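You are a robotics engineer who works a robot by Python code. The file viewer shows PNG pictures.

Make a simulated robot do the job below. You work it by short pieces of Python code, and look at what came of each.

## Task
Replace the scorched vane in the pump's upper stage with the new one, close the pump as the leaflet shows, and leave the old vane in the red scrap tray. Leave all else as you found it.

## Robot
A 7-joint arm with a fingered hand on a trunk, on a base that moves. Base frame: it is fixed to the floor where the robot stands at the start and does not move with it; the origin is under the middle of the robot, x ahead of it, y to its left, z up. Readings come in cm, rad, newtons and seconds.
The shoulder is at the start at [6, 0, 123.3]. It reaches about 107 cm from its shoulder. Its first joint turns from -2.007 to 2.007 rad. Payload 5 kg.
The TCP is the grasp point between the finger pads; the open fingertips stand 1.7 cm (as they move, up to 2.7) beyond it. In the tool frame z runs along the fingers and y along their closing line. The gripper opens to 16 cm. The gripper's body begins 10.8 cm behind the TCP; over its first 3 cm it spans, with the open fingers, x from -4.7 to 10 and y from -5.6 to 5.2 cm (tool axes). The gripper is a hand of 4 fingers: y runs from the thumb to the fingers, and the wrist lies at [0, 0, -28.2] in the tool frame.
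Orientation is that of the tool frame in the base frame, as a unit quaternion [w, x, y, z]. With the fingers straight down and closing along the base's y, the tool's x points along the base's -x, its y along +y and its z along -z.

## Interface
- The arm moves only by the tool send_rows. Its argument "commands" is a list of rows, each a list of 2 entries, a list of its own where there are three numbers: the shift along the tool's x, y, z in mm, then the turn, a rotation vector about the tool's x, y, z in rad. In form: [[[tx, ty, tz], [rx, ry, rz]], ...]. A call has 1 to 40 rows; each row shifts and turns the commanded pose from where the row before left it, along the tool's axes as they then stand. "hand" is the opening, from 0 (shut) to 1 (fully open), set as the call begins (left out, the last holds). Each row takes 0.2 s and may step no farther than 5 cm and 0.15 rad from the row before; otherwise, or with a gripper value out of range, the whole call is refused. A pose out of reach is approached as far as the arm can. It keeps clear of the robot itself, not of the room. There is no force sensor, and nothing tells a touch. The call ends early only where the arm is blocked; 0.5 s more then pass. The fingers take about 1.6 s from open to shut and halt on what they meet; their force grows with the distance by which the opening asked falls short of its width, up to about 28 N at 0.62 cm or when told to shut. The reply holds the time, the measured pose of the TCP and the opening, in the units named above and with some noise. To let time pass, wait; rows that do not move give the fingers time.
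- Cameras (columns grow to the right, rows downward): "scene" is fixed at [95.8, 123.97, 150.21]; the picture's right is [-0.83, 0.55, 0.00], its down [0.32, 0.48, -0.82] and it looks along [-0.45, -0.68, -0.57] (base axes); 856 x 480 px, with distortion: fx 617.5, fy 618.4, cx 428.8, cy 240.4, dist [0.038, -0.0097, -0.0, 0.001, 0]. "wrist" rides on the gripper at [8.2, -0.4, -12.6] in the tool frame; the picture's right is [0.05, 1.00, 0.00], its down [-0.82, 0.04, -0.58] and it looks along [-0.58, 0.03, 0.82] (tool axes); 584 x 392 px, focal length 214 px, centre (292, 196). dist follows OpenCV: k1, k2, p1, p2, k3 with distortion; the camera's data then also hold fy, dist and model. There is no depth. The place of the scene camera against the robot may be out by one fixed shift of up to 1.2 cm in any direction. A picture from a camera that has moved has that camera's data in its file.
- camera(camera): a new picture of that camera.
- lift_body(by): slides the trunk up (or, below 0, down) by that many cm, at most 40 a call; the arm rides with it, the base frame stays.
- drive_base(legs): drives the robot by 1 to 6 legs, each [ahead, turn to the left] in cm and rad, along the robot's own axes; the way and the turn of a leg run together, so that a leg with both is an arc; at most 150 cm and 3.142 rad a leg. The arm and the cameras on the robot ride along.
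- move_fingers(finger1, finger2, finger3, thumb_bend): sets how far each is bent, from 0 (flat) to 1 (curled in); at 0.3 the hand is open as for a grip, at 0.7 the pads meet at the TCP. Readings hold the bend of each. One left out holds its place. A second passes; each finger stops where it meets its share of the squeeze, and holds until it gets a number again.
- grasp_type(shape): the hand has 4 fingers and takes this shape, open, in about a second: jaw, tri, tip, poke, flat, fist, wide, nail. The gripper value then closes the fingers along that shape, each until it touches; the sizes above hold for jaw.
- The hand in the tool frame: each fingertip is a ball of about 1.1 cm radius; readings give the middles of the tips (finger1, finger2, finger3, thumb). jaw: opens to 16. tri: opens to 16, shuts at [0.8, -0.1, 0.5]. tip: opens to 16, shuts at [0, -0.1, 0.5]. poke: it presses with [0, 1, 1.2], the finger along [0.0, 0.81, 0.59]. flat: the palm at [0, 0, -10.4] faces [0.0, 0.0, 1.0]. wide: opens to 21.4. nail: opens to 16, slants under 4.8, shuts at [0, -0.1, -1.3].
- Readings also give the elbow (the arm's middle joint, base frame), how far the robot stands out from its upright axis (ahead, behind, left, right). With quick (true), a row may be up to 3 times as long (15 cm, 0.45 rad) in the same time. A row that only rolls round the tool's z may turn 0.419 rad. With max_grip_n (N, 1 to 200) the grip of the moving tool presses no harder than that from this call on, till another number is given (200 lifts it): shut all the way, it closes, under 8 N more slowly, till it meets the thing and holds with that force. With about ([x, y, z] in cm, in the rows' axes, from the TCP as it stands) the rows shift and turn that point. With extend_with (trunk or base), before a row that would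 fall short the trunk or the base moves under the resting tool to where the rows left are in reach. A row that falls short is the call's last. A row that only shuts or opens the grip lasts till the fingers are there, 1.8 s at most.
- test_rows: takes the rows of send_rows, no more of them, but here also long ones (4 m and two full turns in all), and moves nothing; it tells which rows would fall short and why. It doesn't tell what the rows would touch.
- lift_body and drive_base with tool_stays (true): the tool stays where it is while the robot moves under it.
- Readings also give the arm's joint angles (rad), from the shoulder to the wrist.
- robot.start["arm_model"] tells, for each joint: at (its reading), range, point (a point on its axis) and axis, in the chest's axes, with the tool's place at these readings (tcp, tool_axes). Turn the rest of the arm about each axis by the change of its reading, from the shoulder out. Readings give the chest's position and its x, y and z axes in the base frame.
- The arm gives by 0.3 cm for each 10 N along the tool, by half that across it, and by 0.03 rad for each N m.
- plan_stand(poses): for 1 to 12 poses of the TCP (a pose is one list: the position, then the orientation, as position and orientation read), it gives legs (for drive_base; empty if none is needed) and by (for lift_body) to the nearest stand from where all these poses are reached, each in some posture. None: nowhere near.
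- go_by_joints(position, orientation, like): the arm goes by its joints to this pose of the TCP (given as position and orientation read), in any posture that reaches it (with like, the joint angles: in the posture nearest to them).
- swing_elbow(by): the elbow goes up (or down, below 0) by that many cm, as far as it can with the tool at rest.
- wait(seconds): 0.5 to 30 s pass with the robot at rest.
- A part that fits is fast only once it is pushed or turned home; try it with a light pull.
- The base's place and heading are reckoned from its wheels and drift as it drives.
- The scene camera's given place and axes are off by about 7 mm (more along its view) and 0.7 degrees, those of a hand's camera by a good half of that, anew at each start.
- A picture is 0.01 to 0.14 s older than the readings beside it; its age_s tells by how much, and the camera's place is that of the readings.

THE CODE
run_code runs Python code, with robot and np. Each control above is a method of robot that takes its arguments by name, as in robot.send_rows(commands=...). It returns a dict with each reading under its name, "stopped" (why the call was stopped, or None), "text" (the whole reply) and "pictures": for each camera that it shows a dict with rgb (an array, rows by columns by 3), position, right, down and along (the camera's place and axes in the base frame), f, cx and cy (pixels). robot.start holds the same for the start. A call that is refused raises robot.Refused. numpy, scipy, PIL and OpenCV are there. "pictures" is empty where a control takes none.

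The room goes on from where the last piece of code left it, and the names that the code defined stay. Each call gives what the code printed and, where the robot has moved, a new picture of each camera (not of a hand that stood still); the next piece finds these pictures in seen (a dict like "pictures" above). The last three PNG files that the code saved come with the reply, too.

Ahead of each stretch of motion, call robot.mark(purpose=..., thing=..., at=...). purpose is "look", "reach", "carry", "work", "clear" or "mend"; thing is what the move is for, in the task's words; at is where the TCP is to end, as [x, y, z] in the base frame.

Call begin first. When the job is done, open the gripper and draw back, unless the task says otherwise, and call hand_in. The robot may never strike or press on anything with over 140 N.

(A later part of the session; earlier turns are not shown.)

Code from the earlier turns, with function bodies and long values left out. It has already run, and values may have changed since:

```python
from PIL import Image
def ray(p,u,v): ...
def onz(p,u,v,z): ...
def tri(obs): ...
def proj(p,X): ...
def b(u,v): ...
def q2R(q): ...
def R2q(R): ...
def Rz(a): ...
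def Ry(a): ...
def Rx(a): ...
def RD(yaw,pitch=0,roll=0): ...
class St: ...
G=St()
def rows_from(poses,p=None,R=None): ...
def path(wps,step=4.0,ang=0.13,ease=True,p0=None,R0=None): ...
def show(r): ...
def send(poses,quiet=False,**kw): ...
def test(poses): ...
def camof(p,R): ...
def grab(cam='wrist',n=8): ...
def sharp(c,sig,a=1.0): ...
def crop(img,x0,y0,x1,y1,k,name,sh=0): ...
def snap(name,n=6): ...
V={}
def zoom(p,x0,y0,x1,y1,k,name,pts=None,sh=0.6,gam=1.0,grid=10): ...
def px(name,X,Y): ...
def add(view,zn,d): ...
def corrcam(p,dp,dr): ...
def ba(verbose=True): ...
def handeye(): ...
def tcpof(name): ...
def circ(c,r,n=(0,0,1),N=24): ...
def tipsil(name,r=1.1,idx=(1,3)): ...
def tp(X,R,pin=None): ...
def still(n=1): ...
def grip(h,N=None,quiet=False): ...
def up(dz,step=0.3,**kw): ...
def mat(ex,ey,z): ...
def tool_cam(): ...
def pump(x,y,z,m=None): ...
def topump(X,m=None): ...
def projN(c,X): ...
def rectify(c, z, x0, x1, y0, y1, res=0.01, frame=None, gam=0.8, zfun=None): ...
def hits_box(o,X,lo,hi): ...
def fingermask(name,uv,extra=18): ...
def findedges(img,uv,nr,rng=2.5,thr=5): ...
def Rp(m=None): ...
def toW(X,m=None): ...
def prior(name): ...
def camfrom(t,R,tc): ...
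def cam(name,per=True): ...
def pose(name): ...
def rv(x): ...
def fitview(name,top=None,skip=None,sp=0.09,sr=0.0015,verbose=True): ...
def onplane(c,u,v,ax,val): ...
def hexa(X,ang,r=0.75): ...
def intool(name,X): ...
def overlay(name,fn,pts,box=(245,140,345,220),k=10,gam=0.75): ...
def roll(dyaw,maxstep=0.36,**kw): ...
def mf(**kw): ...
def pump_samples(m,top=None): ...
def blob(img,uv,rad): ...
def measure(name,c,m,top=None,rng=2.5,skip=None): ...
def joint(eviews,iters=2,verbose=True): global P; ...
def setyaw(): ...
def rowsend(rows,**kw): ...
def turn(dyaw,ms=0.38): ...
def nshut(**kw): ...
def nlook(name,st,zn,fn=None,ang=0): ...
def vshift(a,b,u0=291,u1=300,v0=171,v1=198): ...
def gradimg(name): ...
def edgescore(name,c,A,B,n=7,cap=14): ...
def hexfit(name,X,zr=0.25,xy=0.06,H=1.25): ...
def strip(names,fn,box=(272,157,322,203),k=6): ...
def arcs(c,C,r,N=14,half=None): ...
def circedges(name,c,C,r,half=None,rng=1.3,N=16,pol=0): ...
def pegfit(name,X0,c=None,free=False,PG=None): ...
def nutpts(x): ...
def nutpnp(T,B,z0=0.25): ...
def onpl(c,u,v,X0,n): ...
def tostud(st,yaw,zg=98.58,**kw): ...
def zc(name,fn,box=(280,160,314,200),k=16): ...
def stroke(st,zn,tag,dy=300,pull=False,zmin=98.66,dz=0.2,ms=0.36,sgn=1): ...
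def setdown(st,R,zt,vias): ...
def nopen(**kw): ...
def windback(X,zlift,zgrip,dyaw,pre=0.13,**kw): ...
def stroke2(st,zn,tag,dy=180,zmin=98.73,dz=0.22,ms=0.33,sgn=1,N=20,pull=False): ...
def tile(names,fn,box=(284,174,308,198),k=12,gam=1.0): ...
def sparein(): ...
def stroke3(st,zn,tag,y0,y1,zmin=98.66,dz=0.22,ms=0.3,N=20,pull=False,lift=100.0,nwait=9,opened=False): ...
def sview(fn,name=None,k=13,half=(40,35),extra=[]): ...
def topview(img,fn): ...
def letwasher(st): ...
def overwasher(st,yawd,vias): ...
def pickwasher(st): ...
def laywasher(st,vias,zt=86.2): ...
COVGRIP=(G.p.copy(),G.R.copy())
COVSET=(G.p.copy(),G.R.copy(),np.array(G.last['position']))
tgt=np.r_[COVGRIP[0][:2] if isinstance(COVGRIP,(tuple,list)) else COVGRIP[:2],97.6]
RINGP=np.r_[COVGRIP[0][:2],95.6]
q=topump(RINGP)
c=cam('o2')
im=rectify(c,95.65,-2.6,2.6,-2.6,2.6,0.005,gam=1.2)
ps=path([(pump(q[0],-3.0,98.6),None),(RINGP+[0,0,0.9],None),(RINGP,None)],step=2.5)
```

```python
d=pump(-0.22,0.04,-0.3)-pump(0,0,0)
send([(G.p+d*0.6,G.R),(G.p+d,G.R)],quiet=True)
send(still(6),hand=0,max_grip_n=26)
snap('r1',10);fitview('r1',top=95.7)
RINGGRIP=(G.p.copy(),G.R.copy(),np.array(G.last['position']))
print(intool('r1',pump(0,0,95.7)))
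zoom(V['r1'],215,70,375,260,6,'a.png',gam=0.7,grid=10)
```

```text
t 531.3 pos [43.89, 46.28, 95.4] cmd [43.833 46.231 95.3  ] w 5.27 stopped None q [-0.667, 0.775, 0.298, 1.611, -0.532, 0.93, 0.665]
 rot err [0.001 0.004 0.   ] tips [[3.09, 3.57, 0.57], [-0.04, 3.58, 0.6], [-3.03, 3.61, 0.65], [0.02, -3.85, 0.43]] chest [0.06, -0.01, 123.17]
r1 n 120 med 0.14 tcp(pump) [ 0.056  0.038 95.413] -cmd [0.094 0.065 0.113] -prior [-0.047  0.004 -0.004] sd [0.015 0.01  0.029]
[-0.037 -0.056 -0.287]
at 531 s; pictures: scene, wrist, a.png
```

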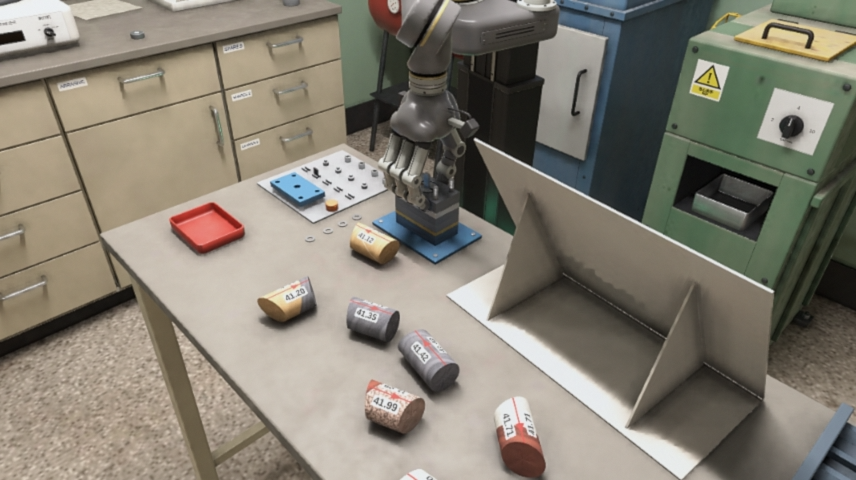

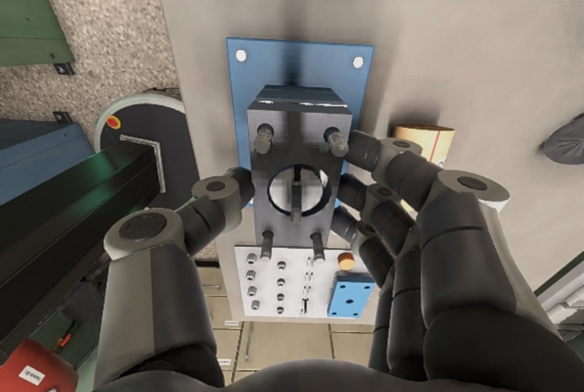

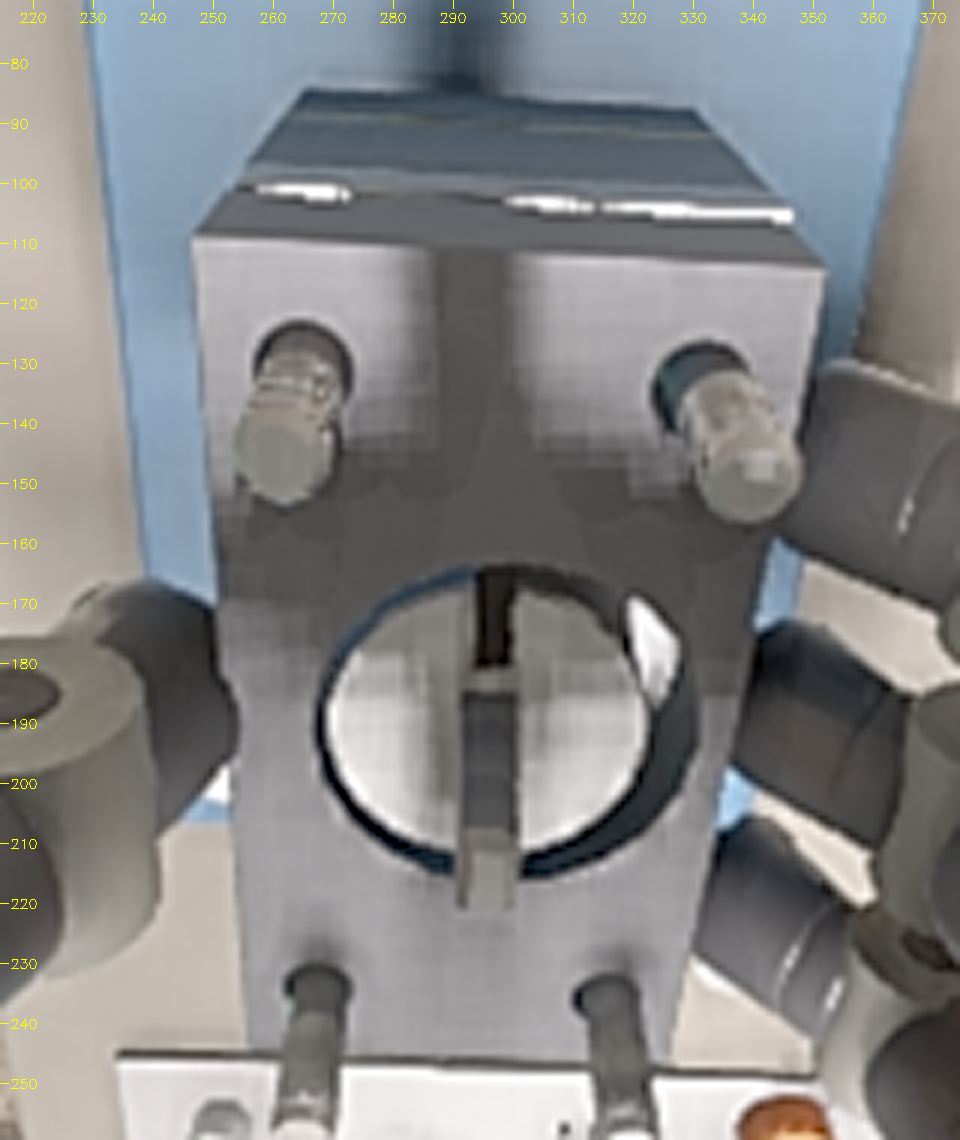

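```python
robot.mark(purpose='carry',thing='upper ring of the pump',at=[float(x) for x in np.r_[COVSET[0][:2],90.3]])
p0=G.p.copy()
send([(p0+[0,0,dz],G.R) for dz in (0.15,0.4,0.8,1.3,1.9,2.5)])
snap('r2',10)
zoom(V['r2'],215,70,375,260,6,'a.png',gam=0.7,grid=10)
S2=sview('b.png',k=9,half=(55,50))
```

```text
t 532.9 pos [43.92, 46.15, 98.01] cmd [43.833 46.231 97.8  ] w 5.25 stopped None q [-0.661, 0.733, 0.307, 1.609, -0.529, 0.979, 0.639]
 rot err [0.002 0.006 0.002] tips [[3.09, 3.57, 0.57], [-0.04, 3.58, 0.6], [-3.03, 3.61, 0.65], [0.02, -3.85, 0.43]] chest [0.09, 0.02, 123.17]
at 533 s; pictures: scene, wrist, a.png, b.png
```

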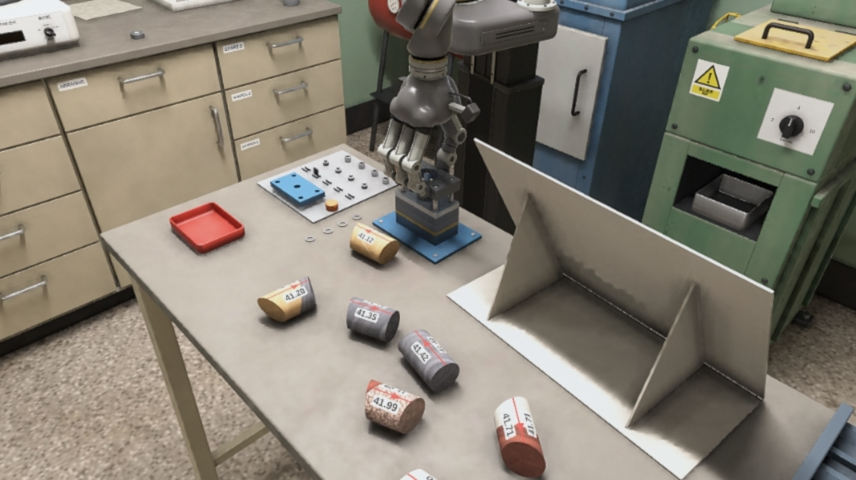

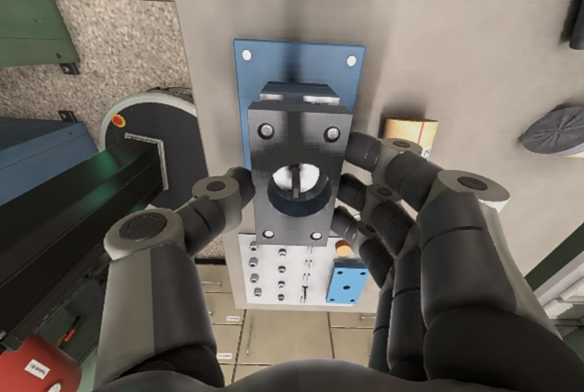

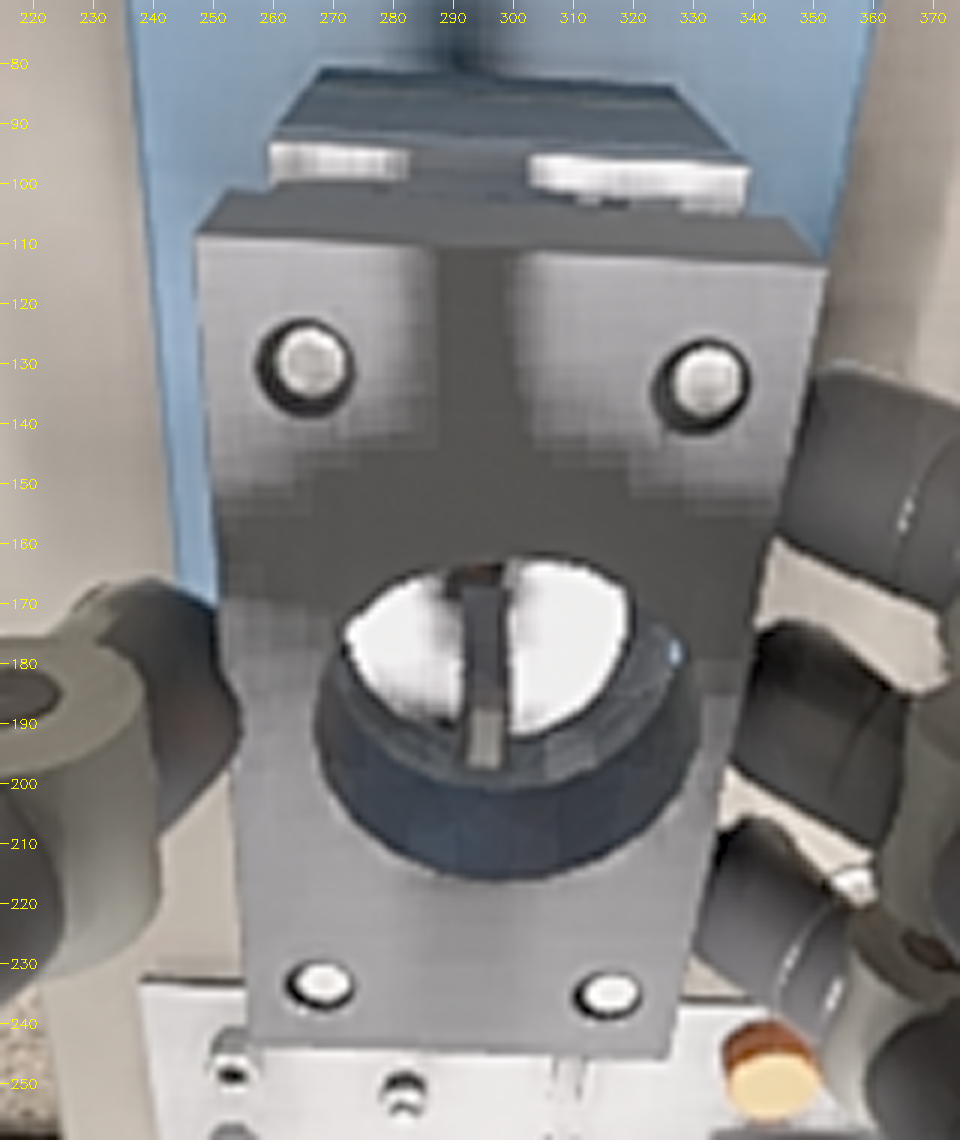

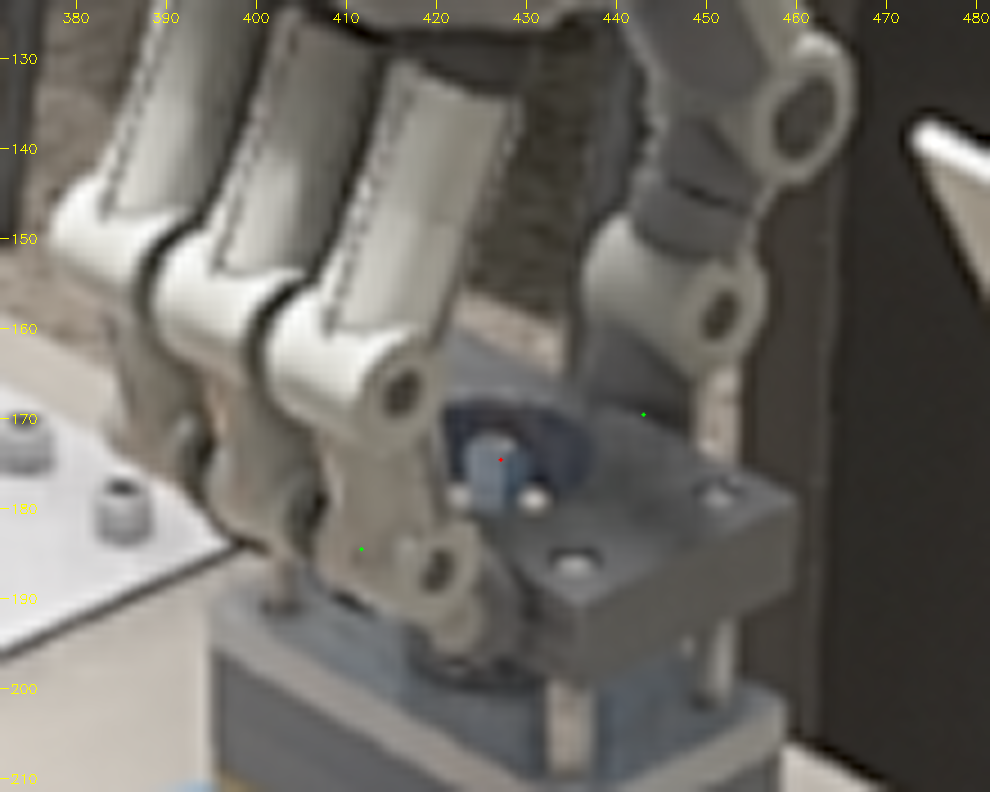

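```python
RSP=pump(22.3,-9.5,88.0)
robot.mark(purpose='carry',thing='upper ring of the pump',at=[float(x) for x in RSP])
p0=G.p.copy()
ps=[(np.r_[p0[:2],z],G.R) for z in (98.5,99.3,100.1,101.0)]
ps+=path([(pump(2.5,-1.3,101.6),None),(pump(11,-5.5,100),None),(pump(20.5,-9,94.5),None),(RSP+[0,0,2.0],None)],step=3.8,p0=ps[-1][0])
test(ps)
send(ps)
snap('r3',8)
S4=grab('scene',30)
cs=cam('S');u,v=proj(cs,pump(0,0,95)).astype(int)
zoom(S4,u-36,v-24,u+36,v+26,15,'b.png',gam=0.7)
```

```text
13 every row is in reach
fingertips at the last pose, as now bent (base frame): [[70.5, 44.4, 89.5], [71.0, 41.5, 89.5], [71.6, 38.5, 89.5], [63.7, 40.2, 89.7]]
t 535.9 pos [67.53, 40.96, 90.31] cmd [67.499 40.803 90.   ] w 5.25 stopped None q [-0.489, 1.21, 0.227, 0.866, -0.592, 1.279, 0.148]
 rot err [0.003 0.003 0.   ] tips [[3.09, 3.57, 0.57], [-0.04, 3.58, 0.6], [-3.03, 3.61, 0.65], [0.02, -3.85, 0.43]] chest [0.12, 0.02, 123.17]
at 536 s; pictures: scene, wrist, b.png
```

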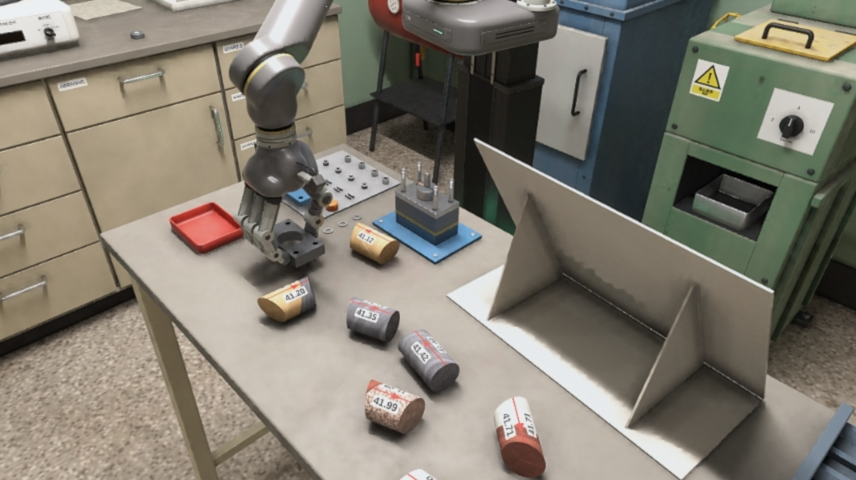

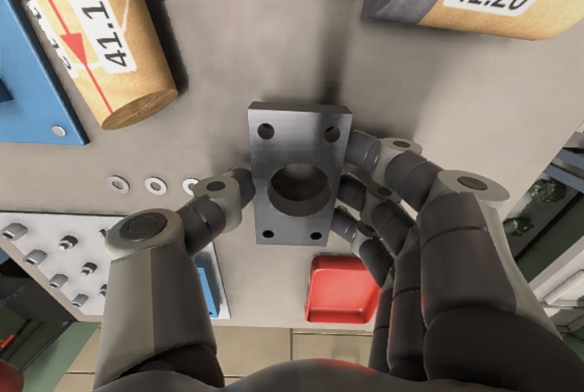

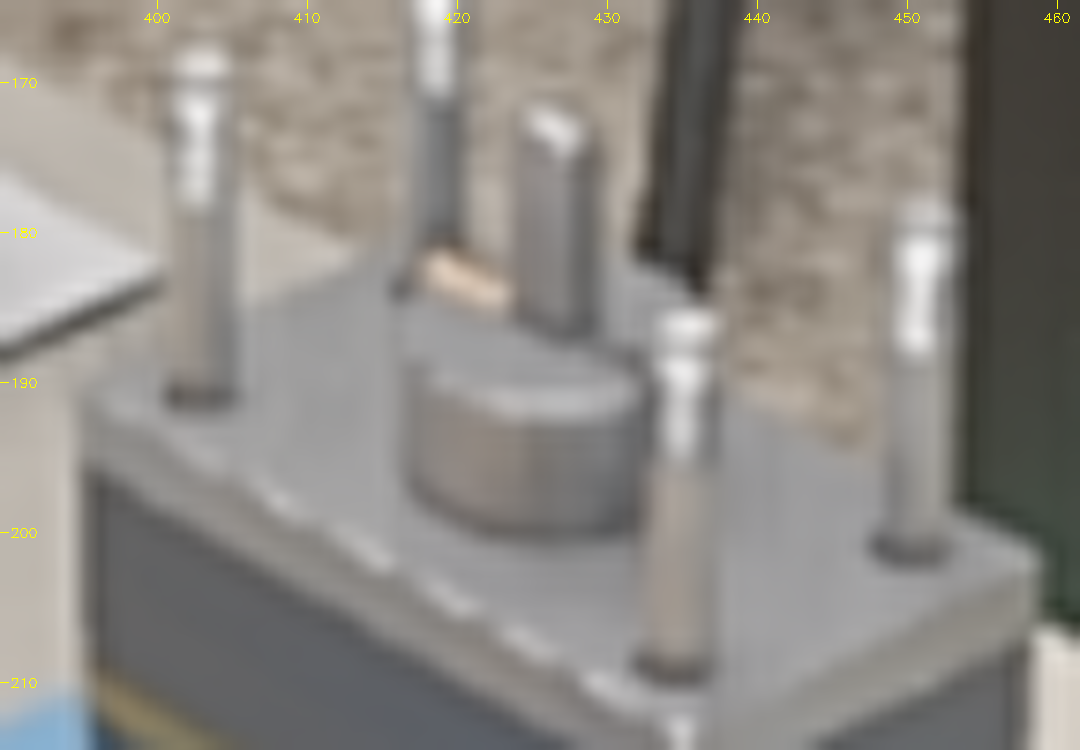

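```python
p0=G.p.copy()
send([(np.r_[p0[:2],z],G.R) for z in (89.2,88.6,88.2,88.0,87.9)])
snap('r4',8)
zoom(V['r4'],190,70,410,280,5,'a.png',gam=0.7,grid=10)
S2=sview('b.png',k=10,half=(50,45))
```

```text
t 537.1 pos [67.43, 40.96, 87.84] cmd [67.499 40.803 87.9  ] w 5.25 stopped None q [-0.48, 1.239, 0.251, 0.866, -0.613, 1.248, 0.173]
 rot err [0.001 0.004 0.   ] tips [[3.09, 3.57, 0.57], [-0.04, 3.58, 0.6], [-3.03, 3.61, 0.65], [0.02, -3.85, 0.43]] chest [0.04, 0.08, 123.01]
at 537 s; pictures: scene, wrist, a.png, b.png
```

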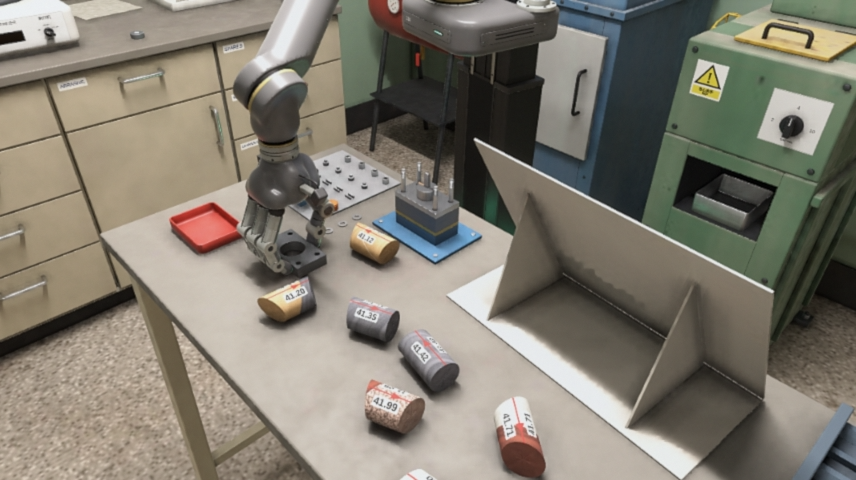

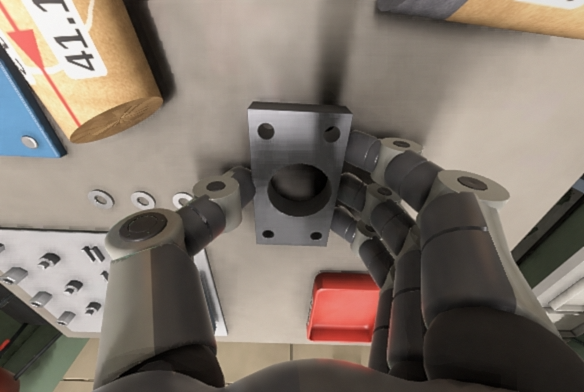

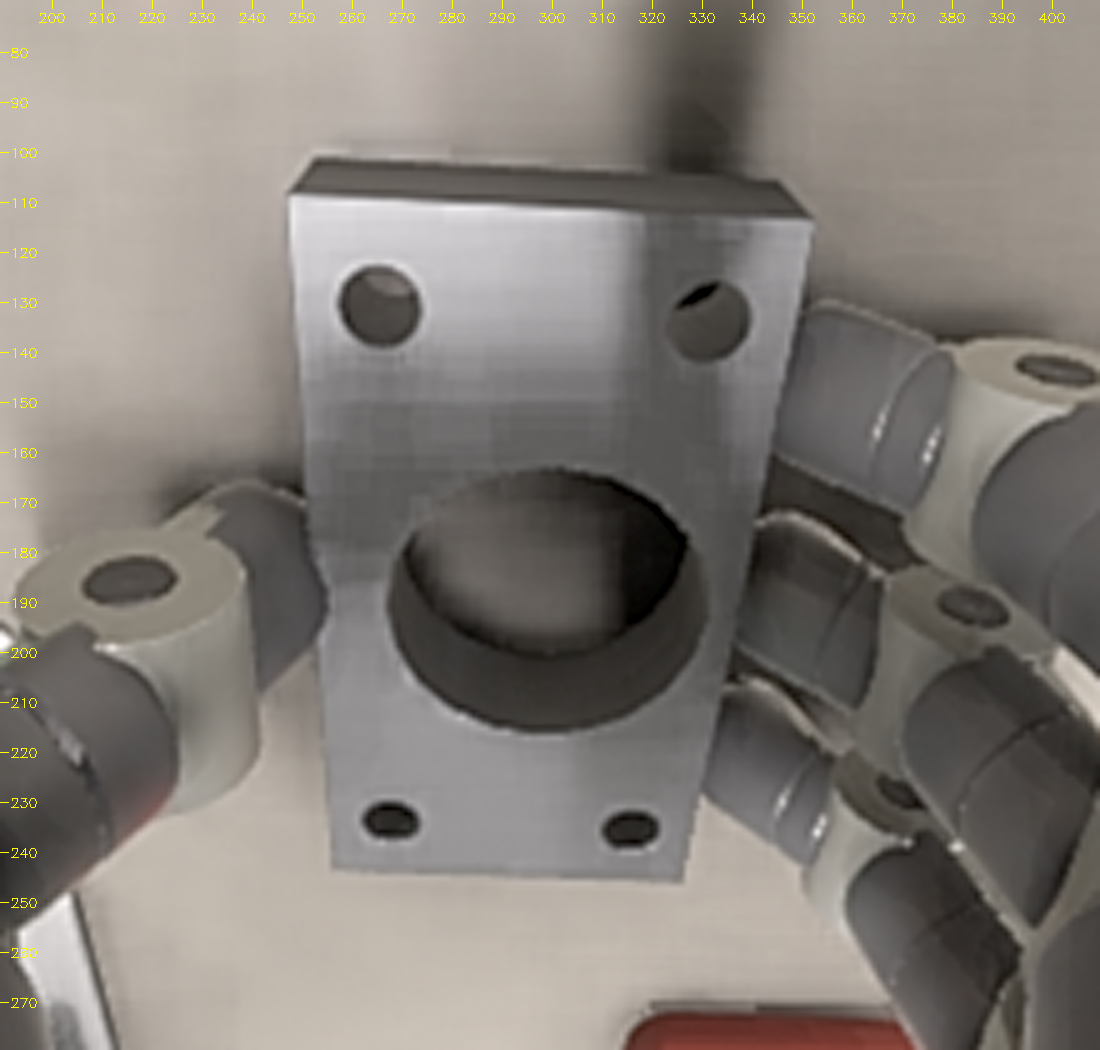

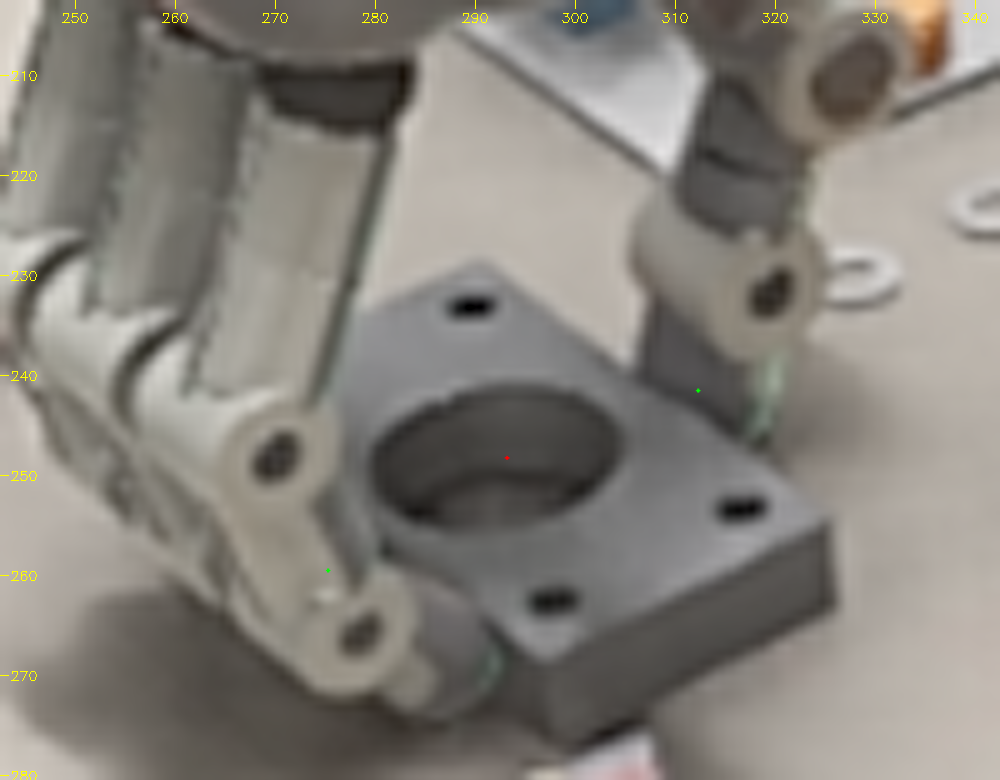

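```python
RINGSET=(G.p.copy(),G.R.copy(),np.array(G.last['position']))
robot.mark(purpose='clear',thing='upper ring of the pump',at=[float(x) for x in G.p+[0,0,6]])
send(still(2),hand=0.45)
snap('r5',8)
zoom(V['r5'],190,70,410,280,5,'a.png',gam=0.7,grid=10)
print([ (k,V[k]['r']['shape'],V[k]['r']['gripper_width'],V[k]['r']['fingertips']) for k in V if V[k]['r'].get('shape')=='nail'])
```

```text
t 538.5 pos [67.45, 40.87, 88.13] cmd [67.499 40.803 87.9  ] w 7.15 stopped None q [-0.48, 1.241, 0.251, 0.862, -0.613, 1.251, 0.171]
 rot err [0.002 0.006 0.   ] tips [[2.94, 4.62, 0.71], [0.01, 4.69, 0.74], [-2.96, 4.57, 0.69], [0.0, -4.85, 0.4]] chest [-0.01, 0.06, 123.01]
[('w1a', 'nail', 4.01, [[3.02, 12.22, -1.23], [0.01, 2.59, -1.17], [-3.01, 12.16, -1.21], [0.01, -3.2, -1.49]]), ('w1b', 'nail', 2.42, [[3.02, 12.22, -1.23], [-0.03, 2.32, -1.2], [-2.96, 12.5, -1.48], [0.01, -2.61, -1.42]]), ('w1c', 'nail', 2.52, [[3.02, 12.22, -1.23], [-0.03, 2.32, -1.2], [-2.96, 12.5, -1.48], [0.01, -2.61, -1.42]]), ('w1d', 'nail', 0.79, [[3.07, 10.52, 0.0], [0.02, 1.49, -1.03], [-2.97, 10.1, 0.11], [0.04, -1.61, -1.37]]), ('w1e', 'nail', 0.78, [[3.07, 10.52, 0.0], [0.02, 1.49, -1.03], [-2.97, 10.18, 0.27], [0.08, -1.63, -1.43]]), ('w1f', 'nail', 0.77, [[3.07, 10.52, 0.0], [0.02, 1.49, -1.03], [-2.97, 10.18, 0.27], [0.08, -1.63, -1.43]]), ('woNR', 'nail', 2.49, [[2.95, 12.09, -1.09], [0.0, 2.33, -1.08], [-2.97, 11.96, -1.0], [0.02, -2.54, -1.49]]), ('waFR', 'nail', 2.5, [[3.0, 12.23, -1.25], [0.0, 2.33, -1.08], [-3.04, 11.89, -1.04], [0.02, -2.54, -1.49]]), ('wbFR', 'nail', 2.5, [[3.0, 12.23, -1.25], [0.0, 2.33, -1.08], [-3.04, 11.89, -1.04], [0.02, -2.54, -1.49]]), ('wcFR', 'nail', 0.83, [[3.01, 10.02, 0.22], [-0.01, 1.49, -1.06], [-3.09, 10.08, 0.15], [0.06, -1.86, -1.36]]), ('wdFR', 'nail',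 0.81, [[3.01, 10.02, 0.22], [-0.04, 1.42, -1.11], [-3.01, 9.99, 0.29], [0.06, -1.86, -1.36]]), ('woFR', 'nail', 2.57, [[2.95, 12.35, -1.29], [0.02, 2.36, -1.21], [-3.03, 12.38, -1.57], [0.0, -2.65, -1.36]]), ('waNL', 'nail', 2.57, [[2.95, 12.35, -1.29], [0.02, 2.36, -1.21], [-2.92, 12.35, -1.44], [0.0, -2.65, -1.36]]), ('wbNL', 'nail', 2.57, [[2.95, 12.35, -1.29], [0.02, 2.36, -1.21], [-2.92, 12.35, -1.44], [0.0, -2.65, -1.36]]), ('wcNL', 'nail', 0.88, [[2.99, 10.15, 0.13], [0.0, 1.52, -1.0], [-3.03, 10.03, 0.15], [0.05, -1.95, -1.39]]), ('wdNL', 'nail', 0.86, [[2.91, 9.97, 0.23], [0.0, 1.52, -1.0], [-2.97, 9.87, 0.18], [0.05, -1.95, -1.39]]), ('woNL', 'nail', 2.59, [[3.02, 12.37, -1.4], [-0.03, 2.28, -1.18], [-3.08, 12.54, -1.51], [0.09, -2.64, -1.34]]), ('waFL', 'nail', 2.64, [[3.03, 12.54, -1.54], [-0.03, 2.28, -1.18], [-3.08, 12.54, -1.51], [0.09, -2.64, -1.34]]), ('wbFL', 'nail', 2.64, [[3.03, 12.54, -1.54], [-0.03, 2.28, -1.18], [-3.08, 12.54, -1.51], [0.09, -2.64, -1.34]]), ('wcFL', 'nail', 0.94, [[3.0, 10.1, 0.22], [-0.02, 1.47, -1.2], [-3.03, 10.1, 0.11], [0.02, -1.98, -1.38]]), ('wdFL', 'nail', 0.95, [[3.0, 10.1, 0.22], [0.01, 1.53, -1.2], [-3.02, 9.97, 0.17], [0.02, -1.98, -1.38]]), ('woFL', 'nail', 2.51, [[2.97, 12.42, -1.39], [0.06, 2.35, -1.23], [-2.98, 12.31, -1.25], [0.0, -2.58, -1.42]])]
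at 539 s; pictures: scene, wrist, a.png
```

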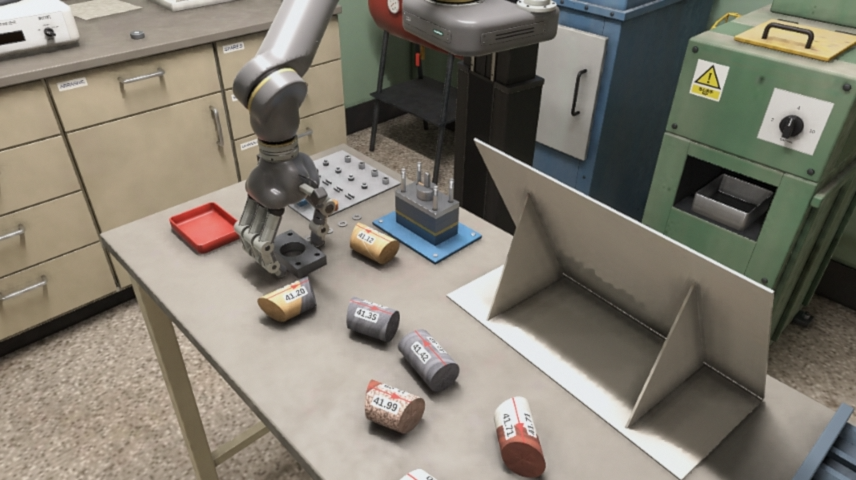

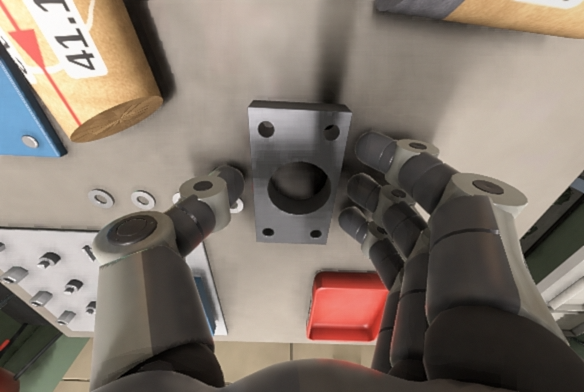

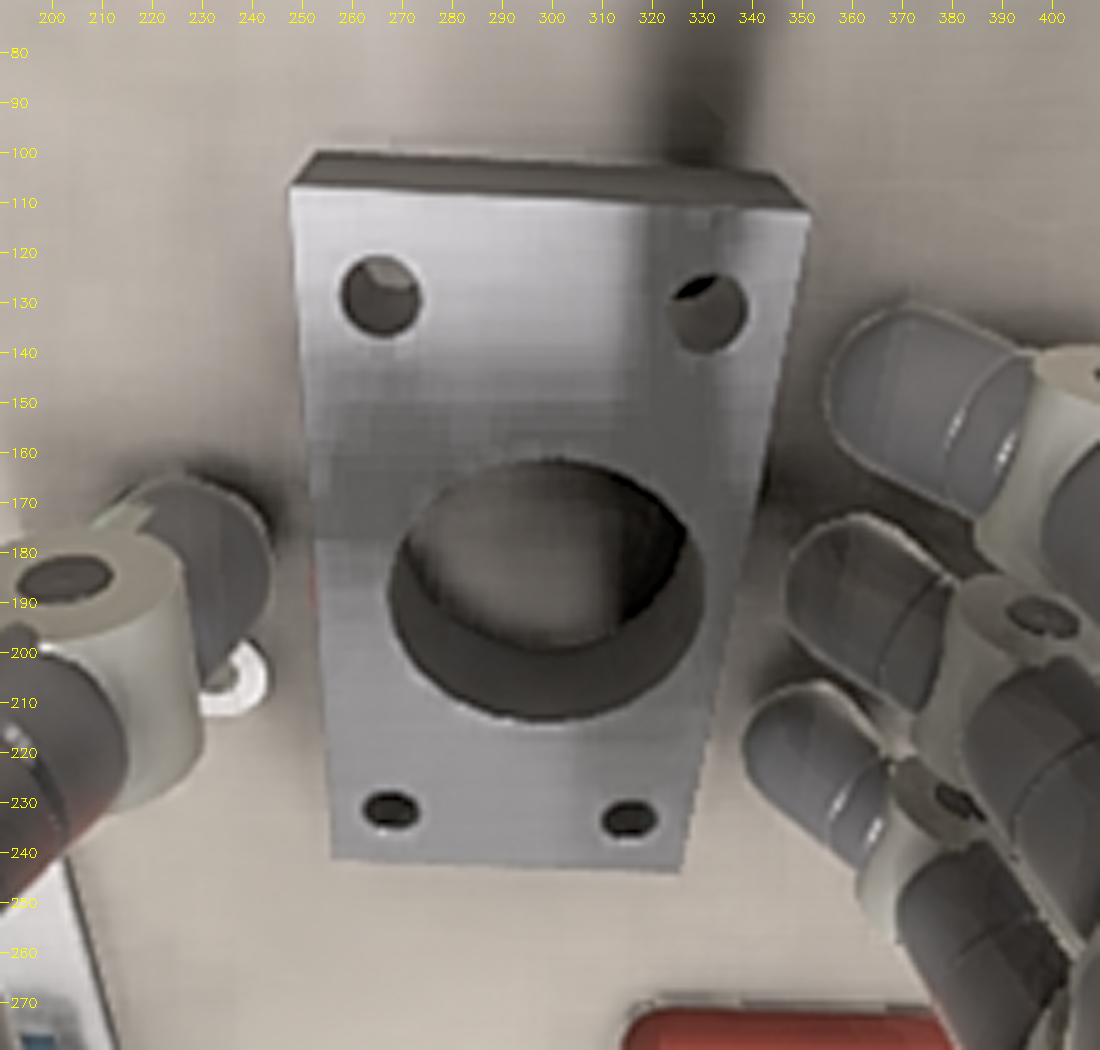

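```python
zoom(V['woFL'],240,150,350,235,10,'a.png',gam=0.7,grid=10)
zoom(V['wdFL'],240,150,350,235,10,'b.png',gam=0.7,grid=10)
tc=tool_cam()
for X in ([0,0,0],[0.5,0,0],[-0.5,0,0],[0,1,0],[0,-1,0],[0,0,-1.3],[0,2.35,-1.23],[0,-2.58,-1.42]): print(X,proj(tc,X))
print(robot.start['text'][:3000])
```

```text
[0, 0, 0] [296.566 189.591]
[0.5, 0, 0] [297.018 183.351]
[-0.5, 0, 0] [296.13  195.592]
[0, 1, 0] [311.142 190.196]
[0, -1, 0] [281.936 188.983]
[0, 0, -1.3] [296.893 200.815]
[0, 2.35, -1.23] [333.562 201.642]
[0, -2.58, -1.42] [255.787 200.293]
t: 0.0
position: [53.23, -0.26, 112.76]
orientation: [0.0, 0.0, 1.0, -0.001]
gripper_width: 16.0
shape: jaw
bend: [0.3, 0.3, 0.3, 0.3]
fingertips: [[2.98, 9.02, 0.73], [0.02, 9.0, 0.77], [-3.02, 8.99, 0.73], [0.04, -9.18, 0.37]]
joint angles: [-0.531, 0.272, -0.613, 1.95, -0.122, 1.143, -2.053]
elbow: [18.98, 4.88, 159.7]
trunk travel left (down, up): [-84.2, 14.8]
robot x, y, heading: [-0.18, -0.1, 0.004]
stands out: [59.4, 30.2, 34.5, 34.5]
chest position: [-0.03, -0.06, 123.25]
chest axes: [[1.0, 0.0, 0.0], [0.0, 1.0, -0.0001], [0.0, 0.0001, 1.0]]
at 539 s; pictures: a.png, b.png
```

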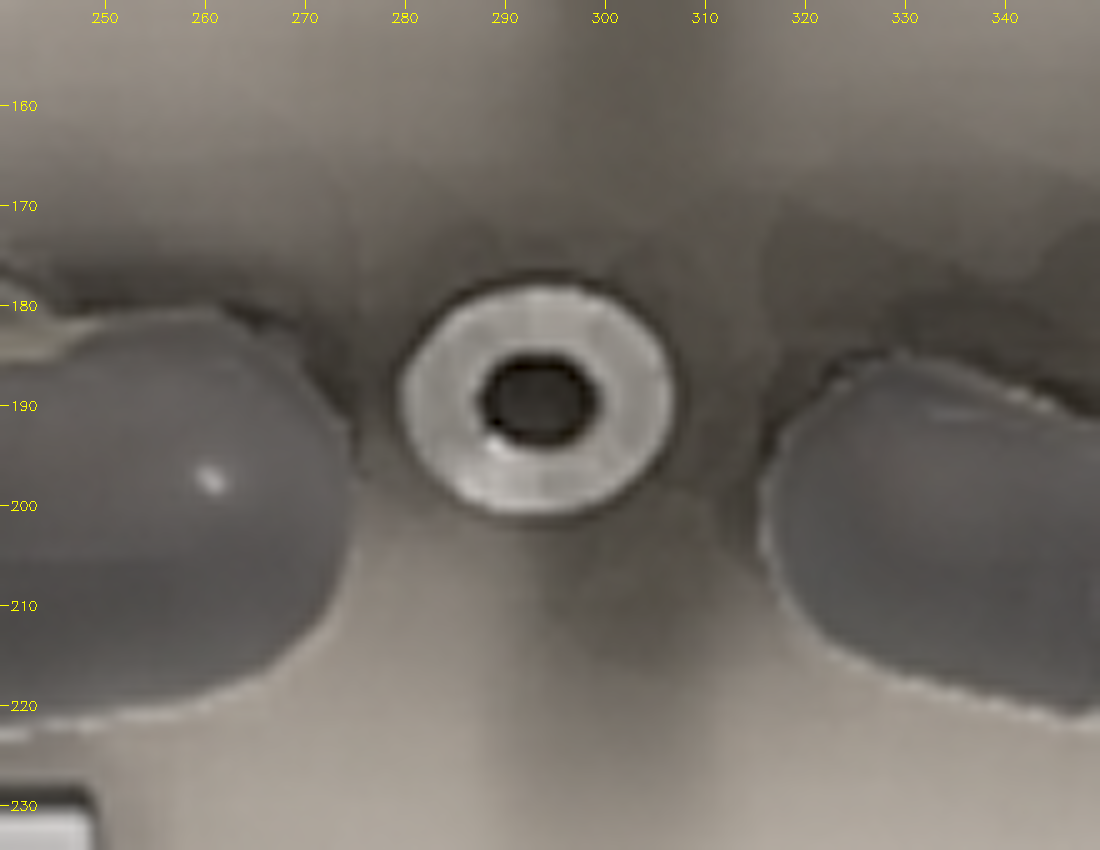

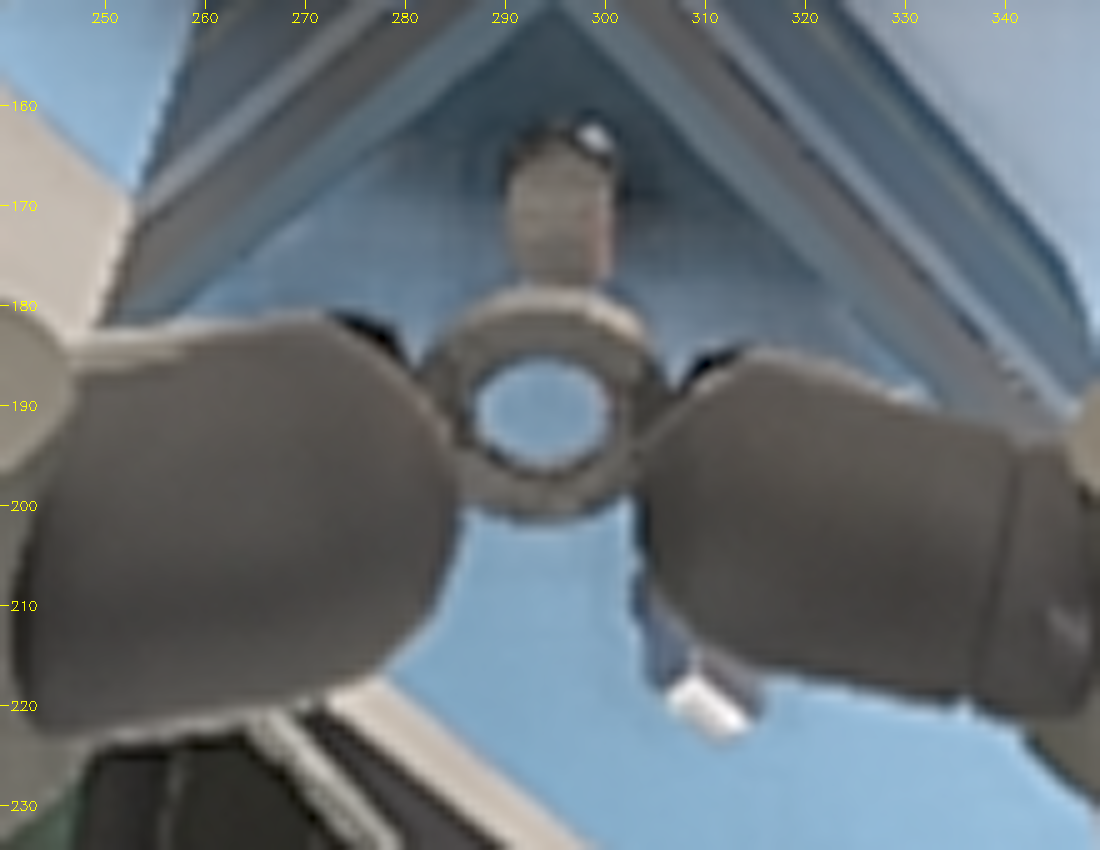

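```python
send(path([(G.p+[0,0,3.0],None),(pump(19,-7.5,97),None),(pump(16.5,-6,99.5),None)],step=3.8),quiet=True)
ROTP=pump(0.1,0,93.75)
robot.mark(purpose='reach',thing='upper rotor (to free the scorched vane)',at=[float(x) for x in ROTP])
G.last=robot.grasp_type(shape='nail')
ps=path([(pump(9,-3,101.5),None),(pump(1.5,-0.4,101.3),None),(pump(0.05,0,99.2),None)],step=2.6)
send(ps,hand=0.28)
snap('t0',10);fitview('t0',top=93.6)
zoom(V['t0'],235,90,355,220,8,'a.png',gam=0.8,grid=10)
S2=sview('b.png','t0',k=9,half=(55,50))
```

```text
t 543.0 pos [43.71, 46.37, 99.25] cmd [43.929 46.257 99.2  ] w 5.19 stopped None q [-0.661, 0.716, 0.311, 1.607, -0.531, 1.002, 0.63]
 rot err [0.002 0.006 0.002] tips [[2.98, 12.51, -1.51], [0.01, 3.31, -1.17], [-3.01, 12.5, -1.53], [-0.01, -3.64, -0.97]] chest [0.06, 0.03, 123.4]
t0 n 144 med 0.11 tcp(pump) [-0.086  0.057 99.235] -cmd [-0.144  0.033  0.035] -prior [ 0.009 -0.042  0.001] sd [0.015 0.021 0.024]
at 543 s; pictures: scene, wrist, a.png, b.png
```

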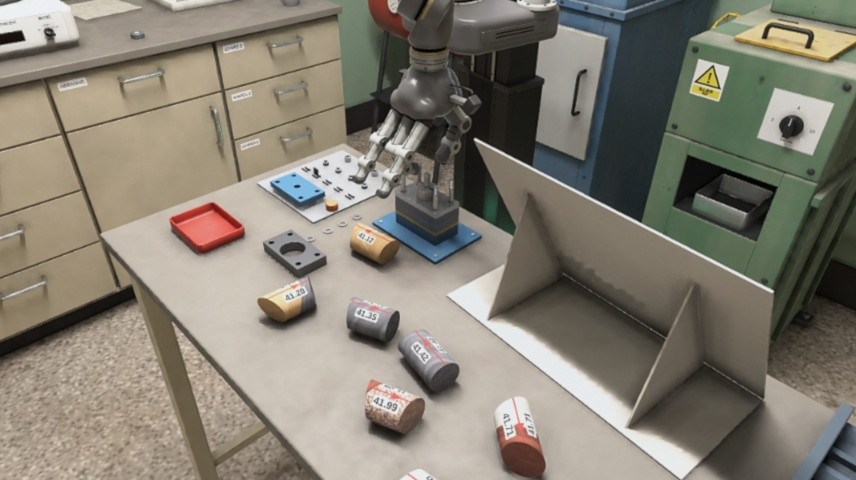

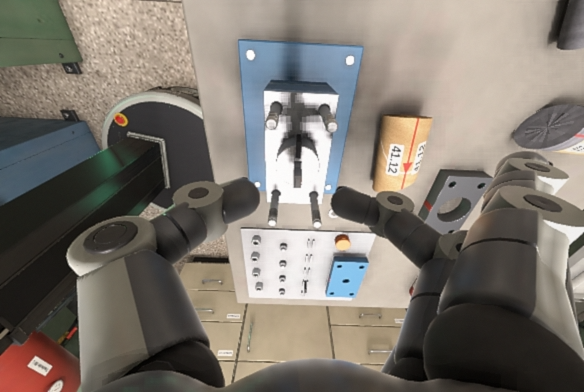

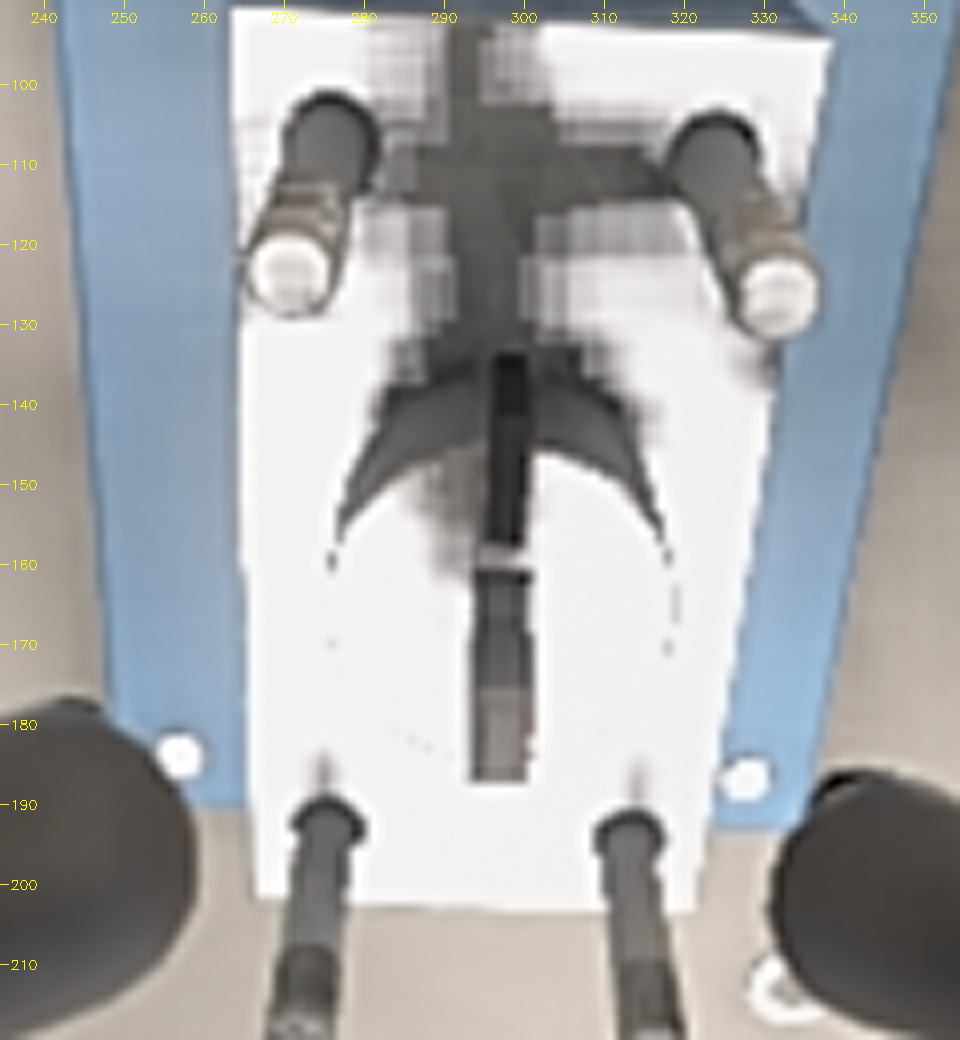

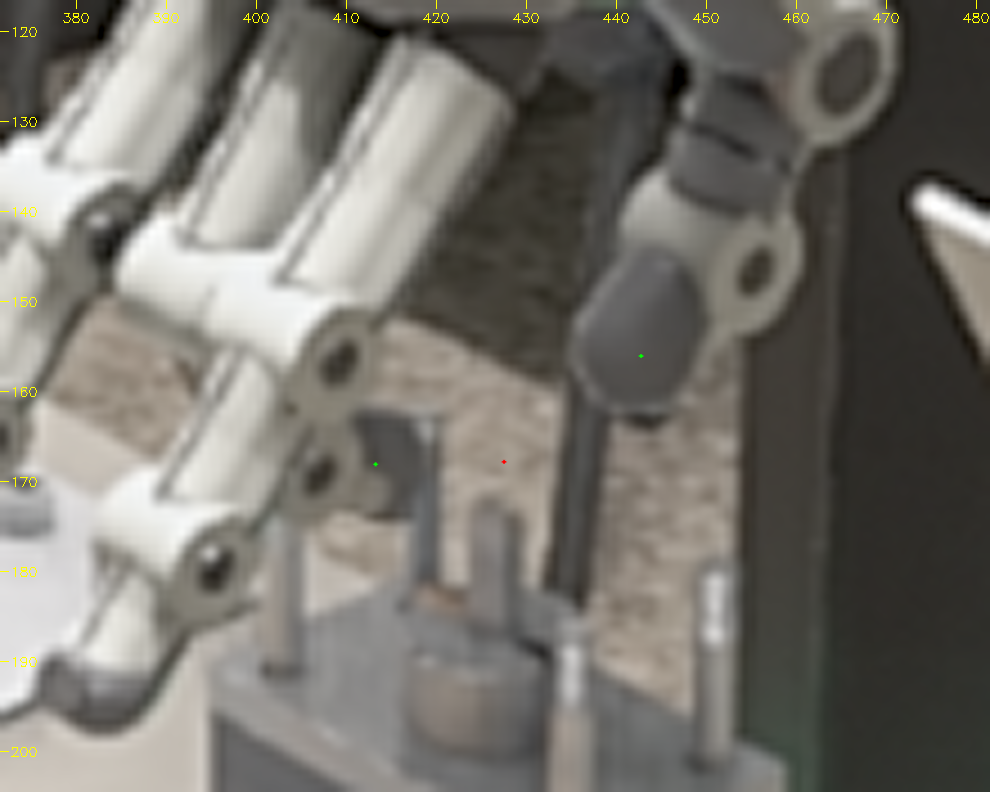

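```python
ps=path([(pump(0.12,-0.02,96.5),None),(pump(0.12,-0.02,93.85),None)],step=1.3)
send(ps,hand=0.26)
snap('t1',10);fitview('t1',top=93.6)
print(intool('t1',pump(0,0,95.65)))
zoom(V['t1'],235,130,355,250,8,'a.png',gam=0.8,grid=10)
S2=sview('b.png','t1',k=12,half=(42,38))
```

```text
t 544.4 pos [44.06, 46.34, 94.0] cmd [44.001 46.25  93.85 ] w 4.06 stopped None q [-0.674, 0.803, 0.288, 1.606, -0.527, 0.904, 0.672]
 rot err [ 0.002  0.006 -0.001] tips [[2.97, 12.4, -1.53], [-0.04, 3.12, -1.08], [-2.94, 12.22, -1.26], [-0.01, -3.39, -1.38]] chest [0.07, 0.04, 123.4]
t1 n 119 med 0.18 tcp(pump) [ 0.202  0.053 94.01 ] -cmd [0.068 0.086 0.16 ] -prior [-0.015  0.045  0.054] sd [0.012 0.009 0.024]
[-0.053 -0.207 -1.64 ]
at 544 s; pictures: scene, wrist, a.png, b.png
```

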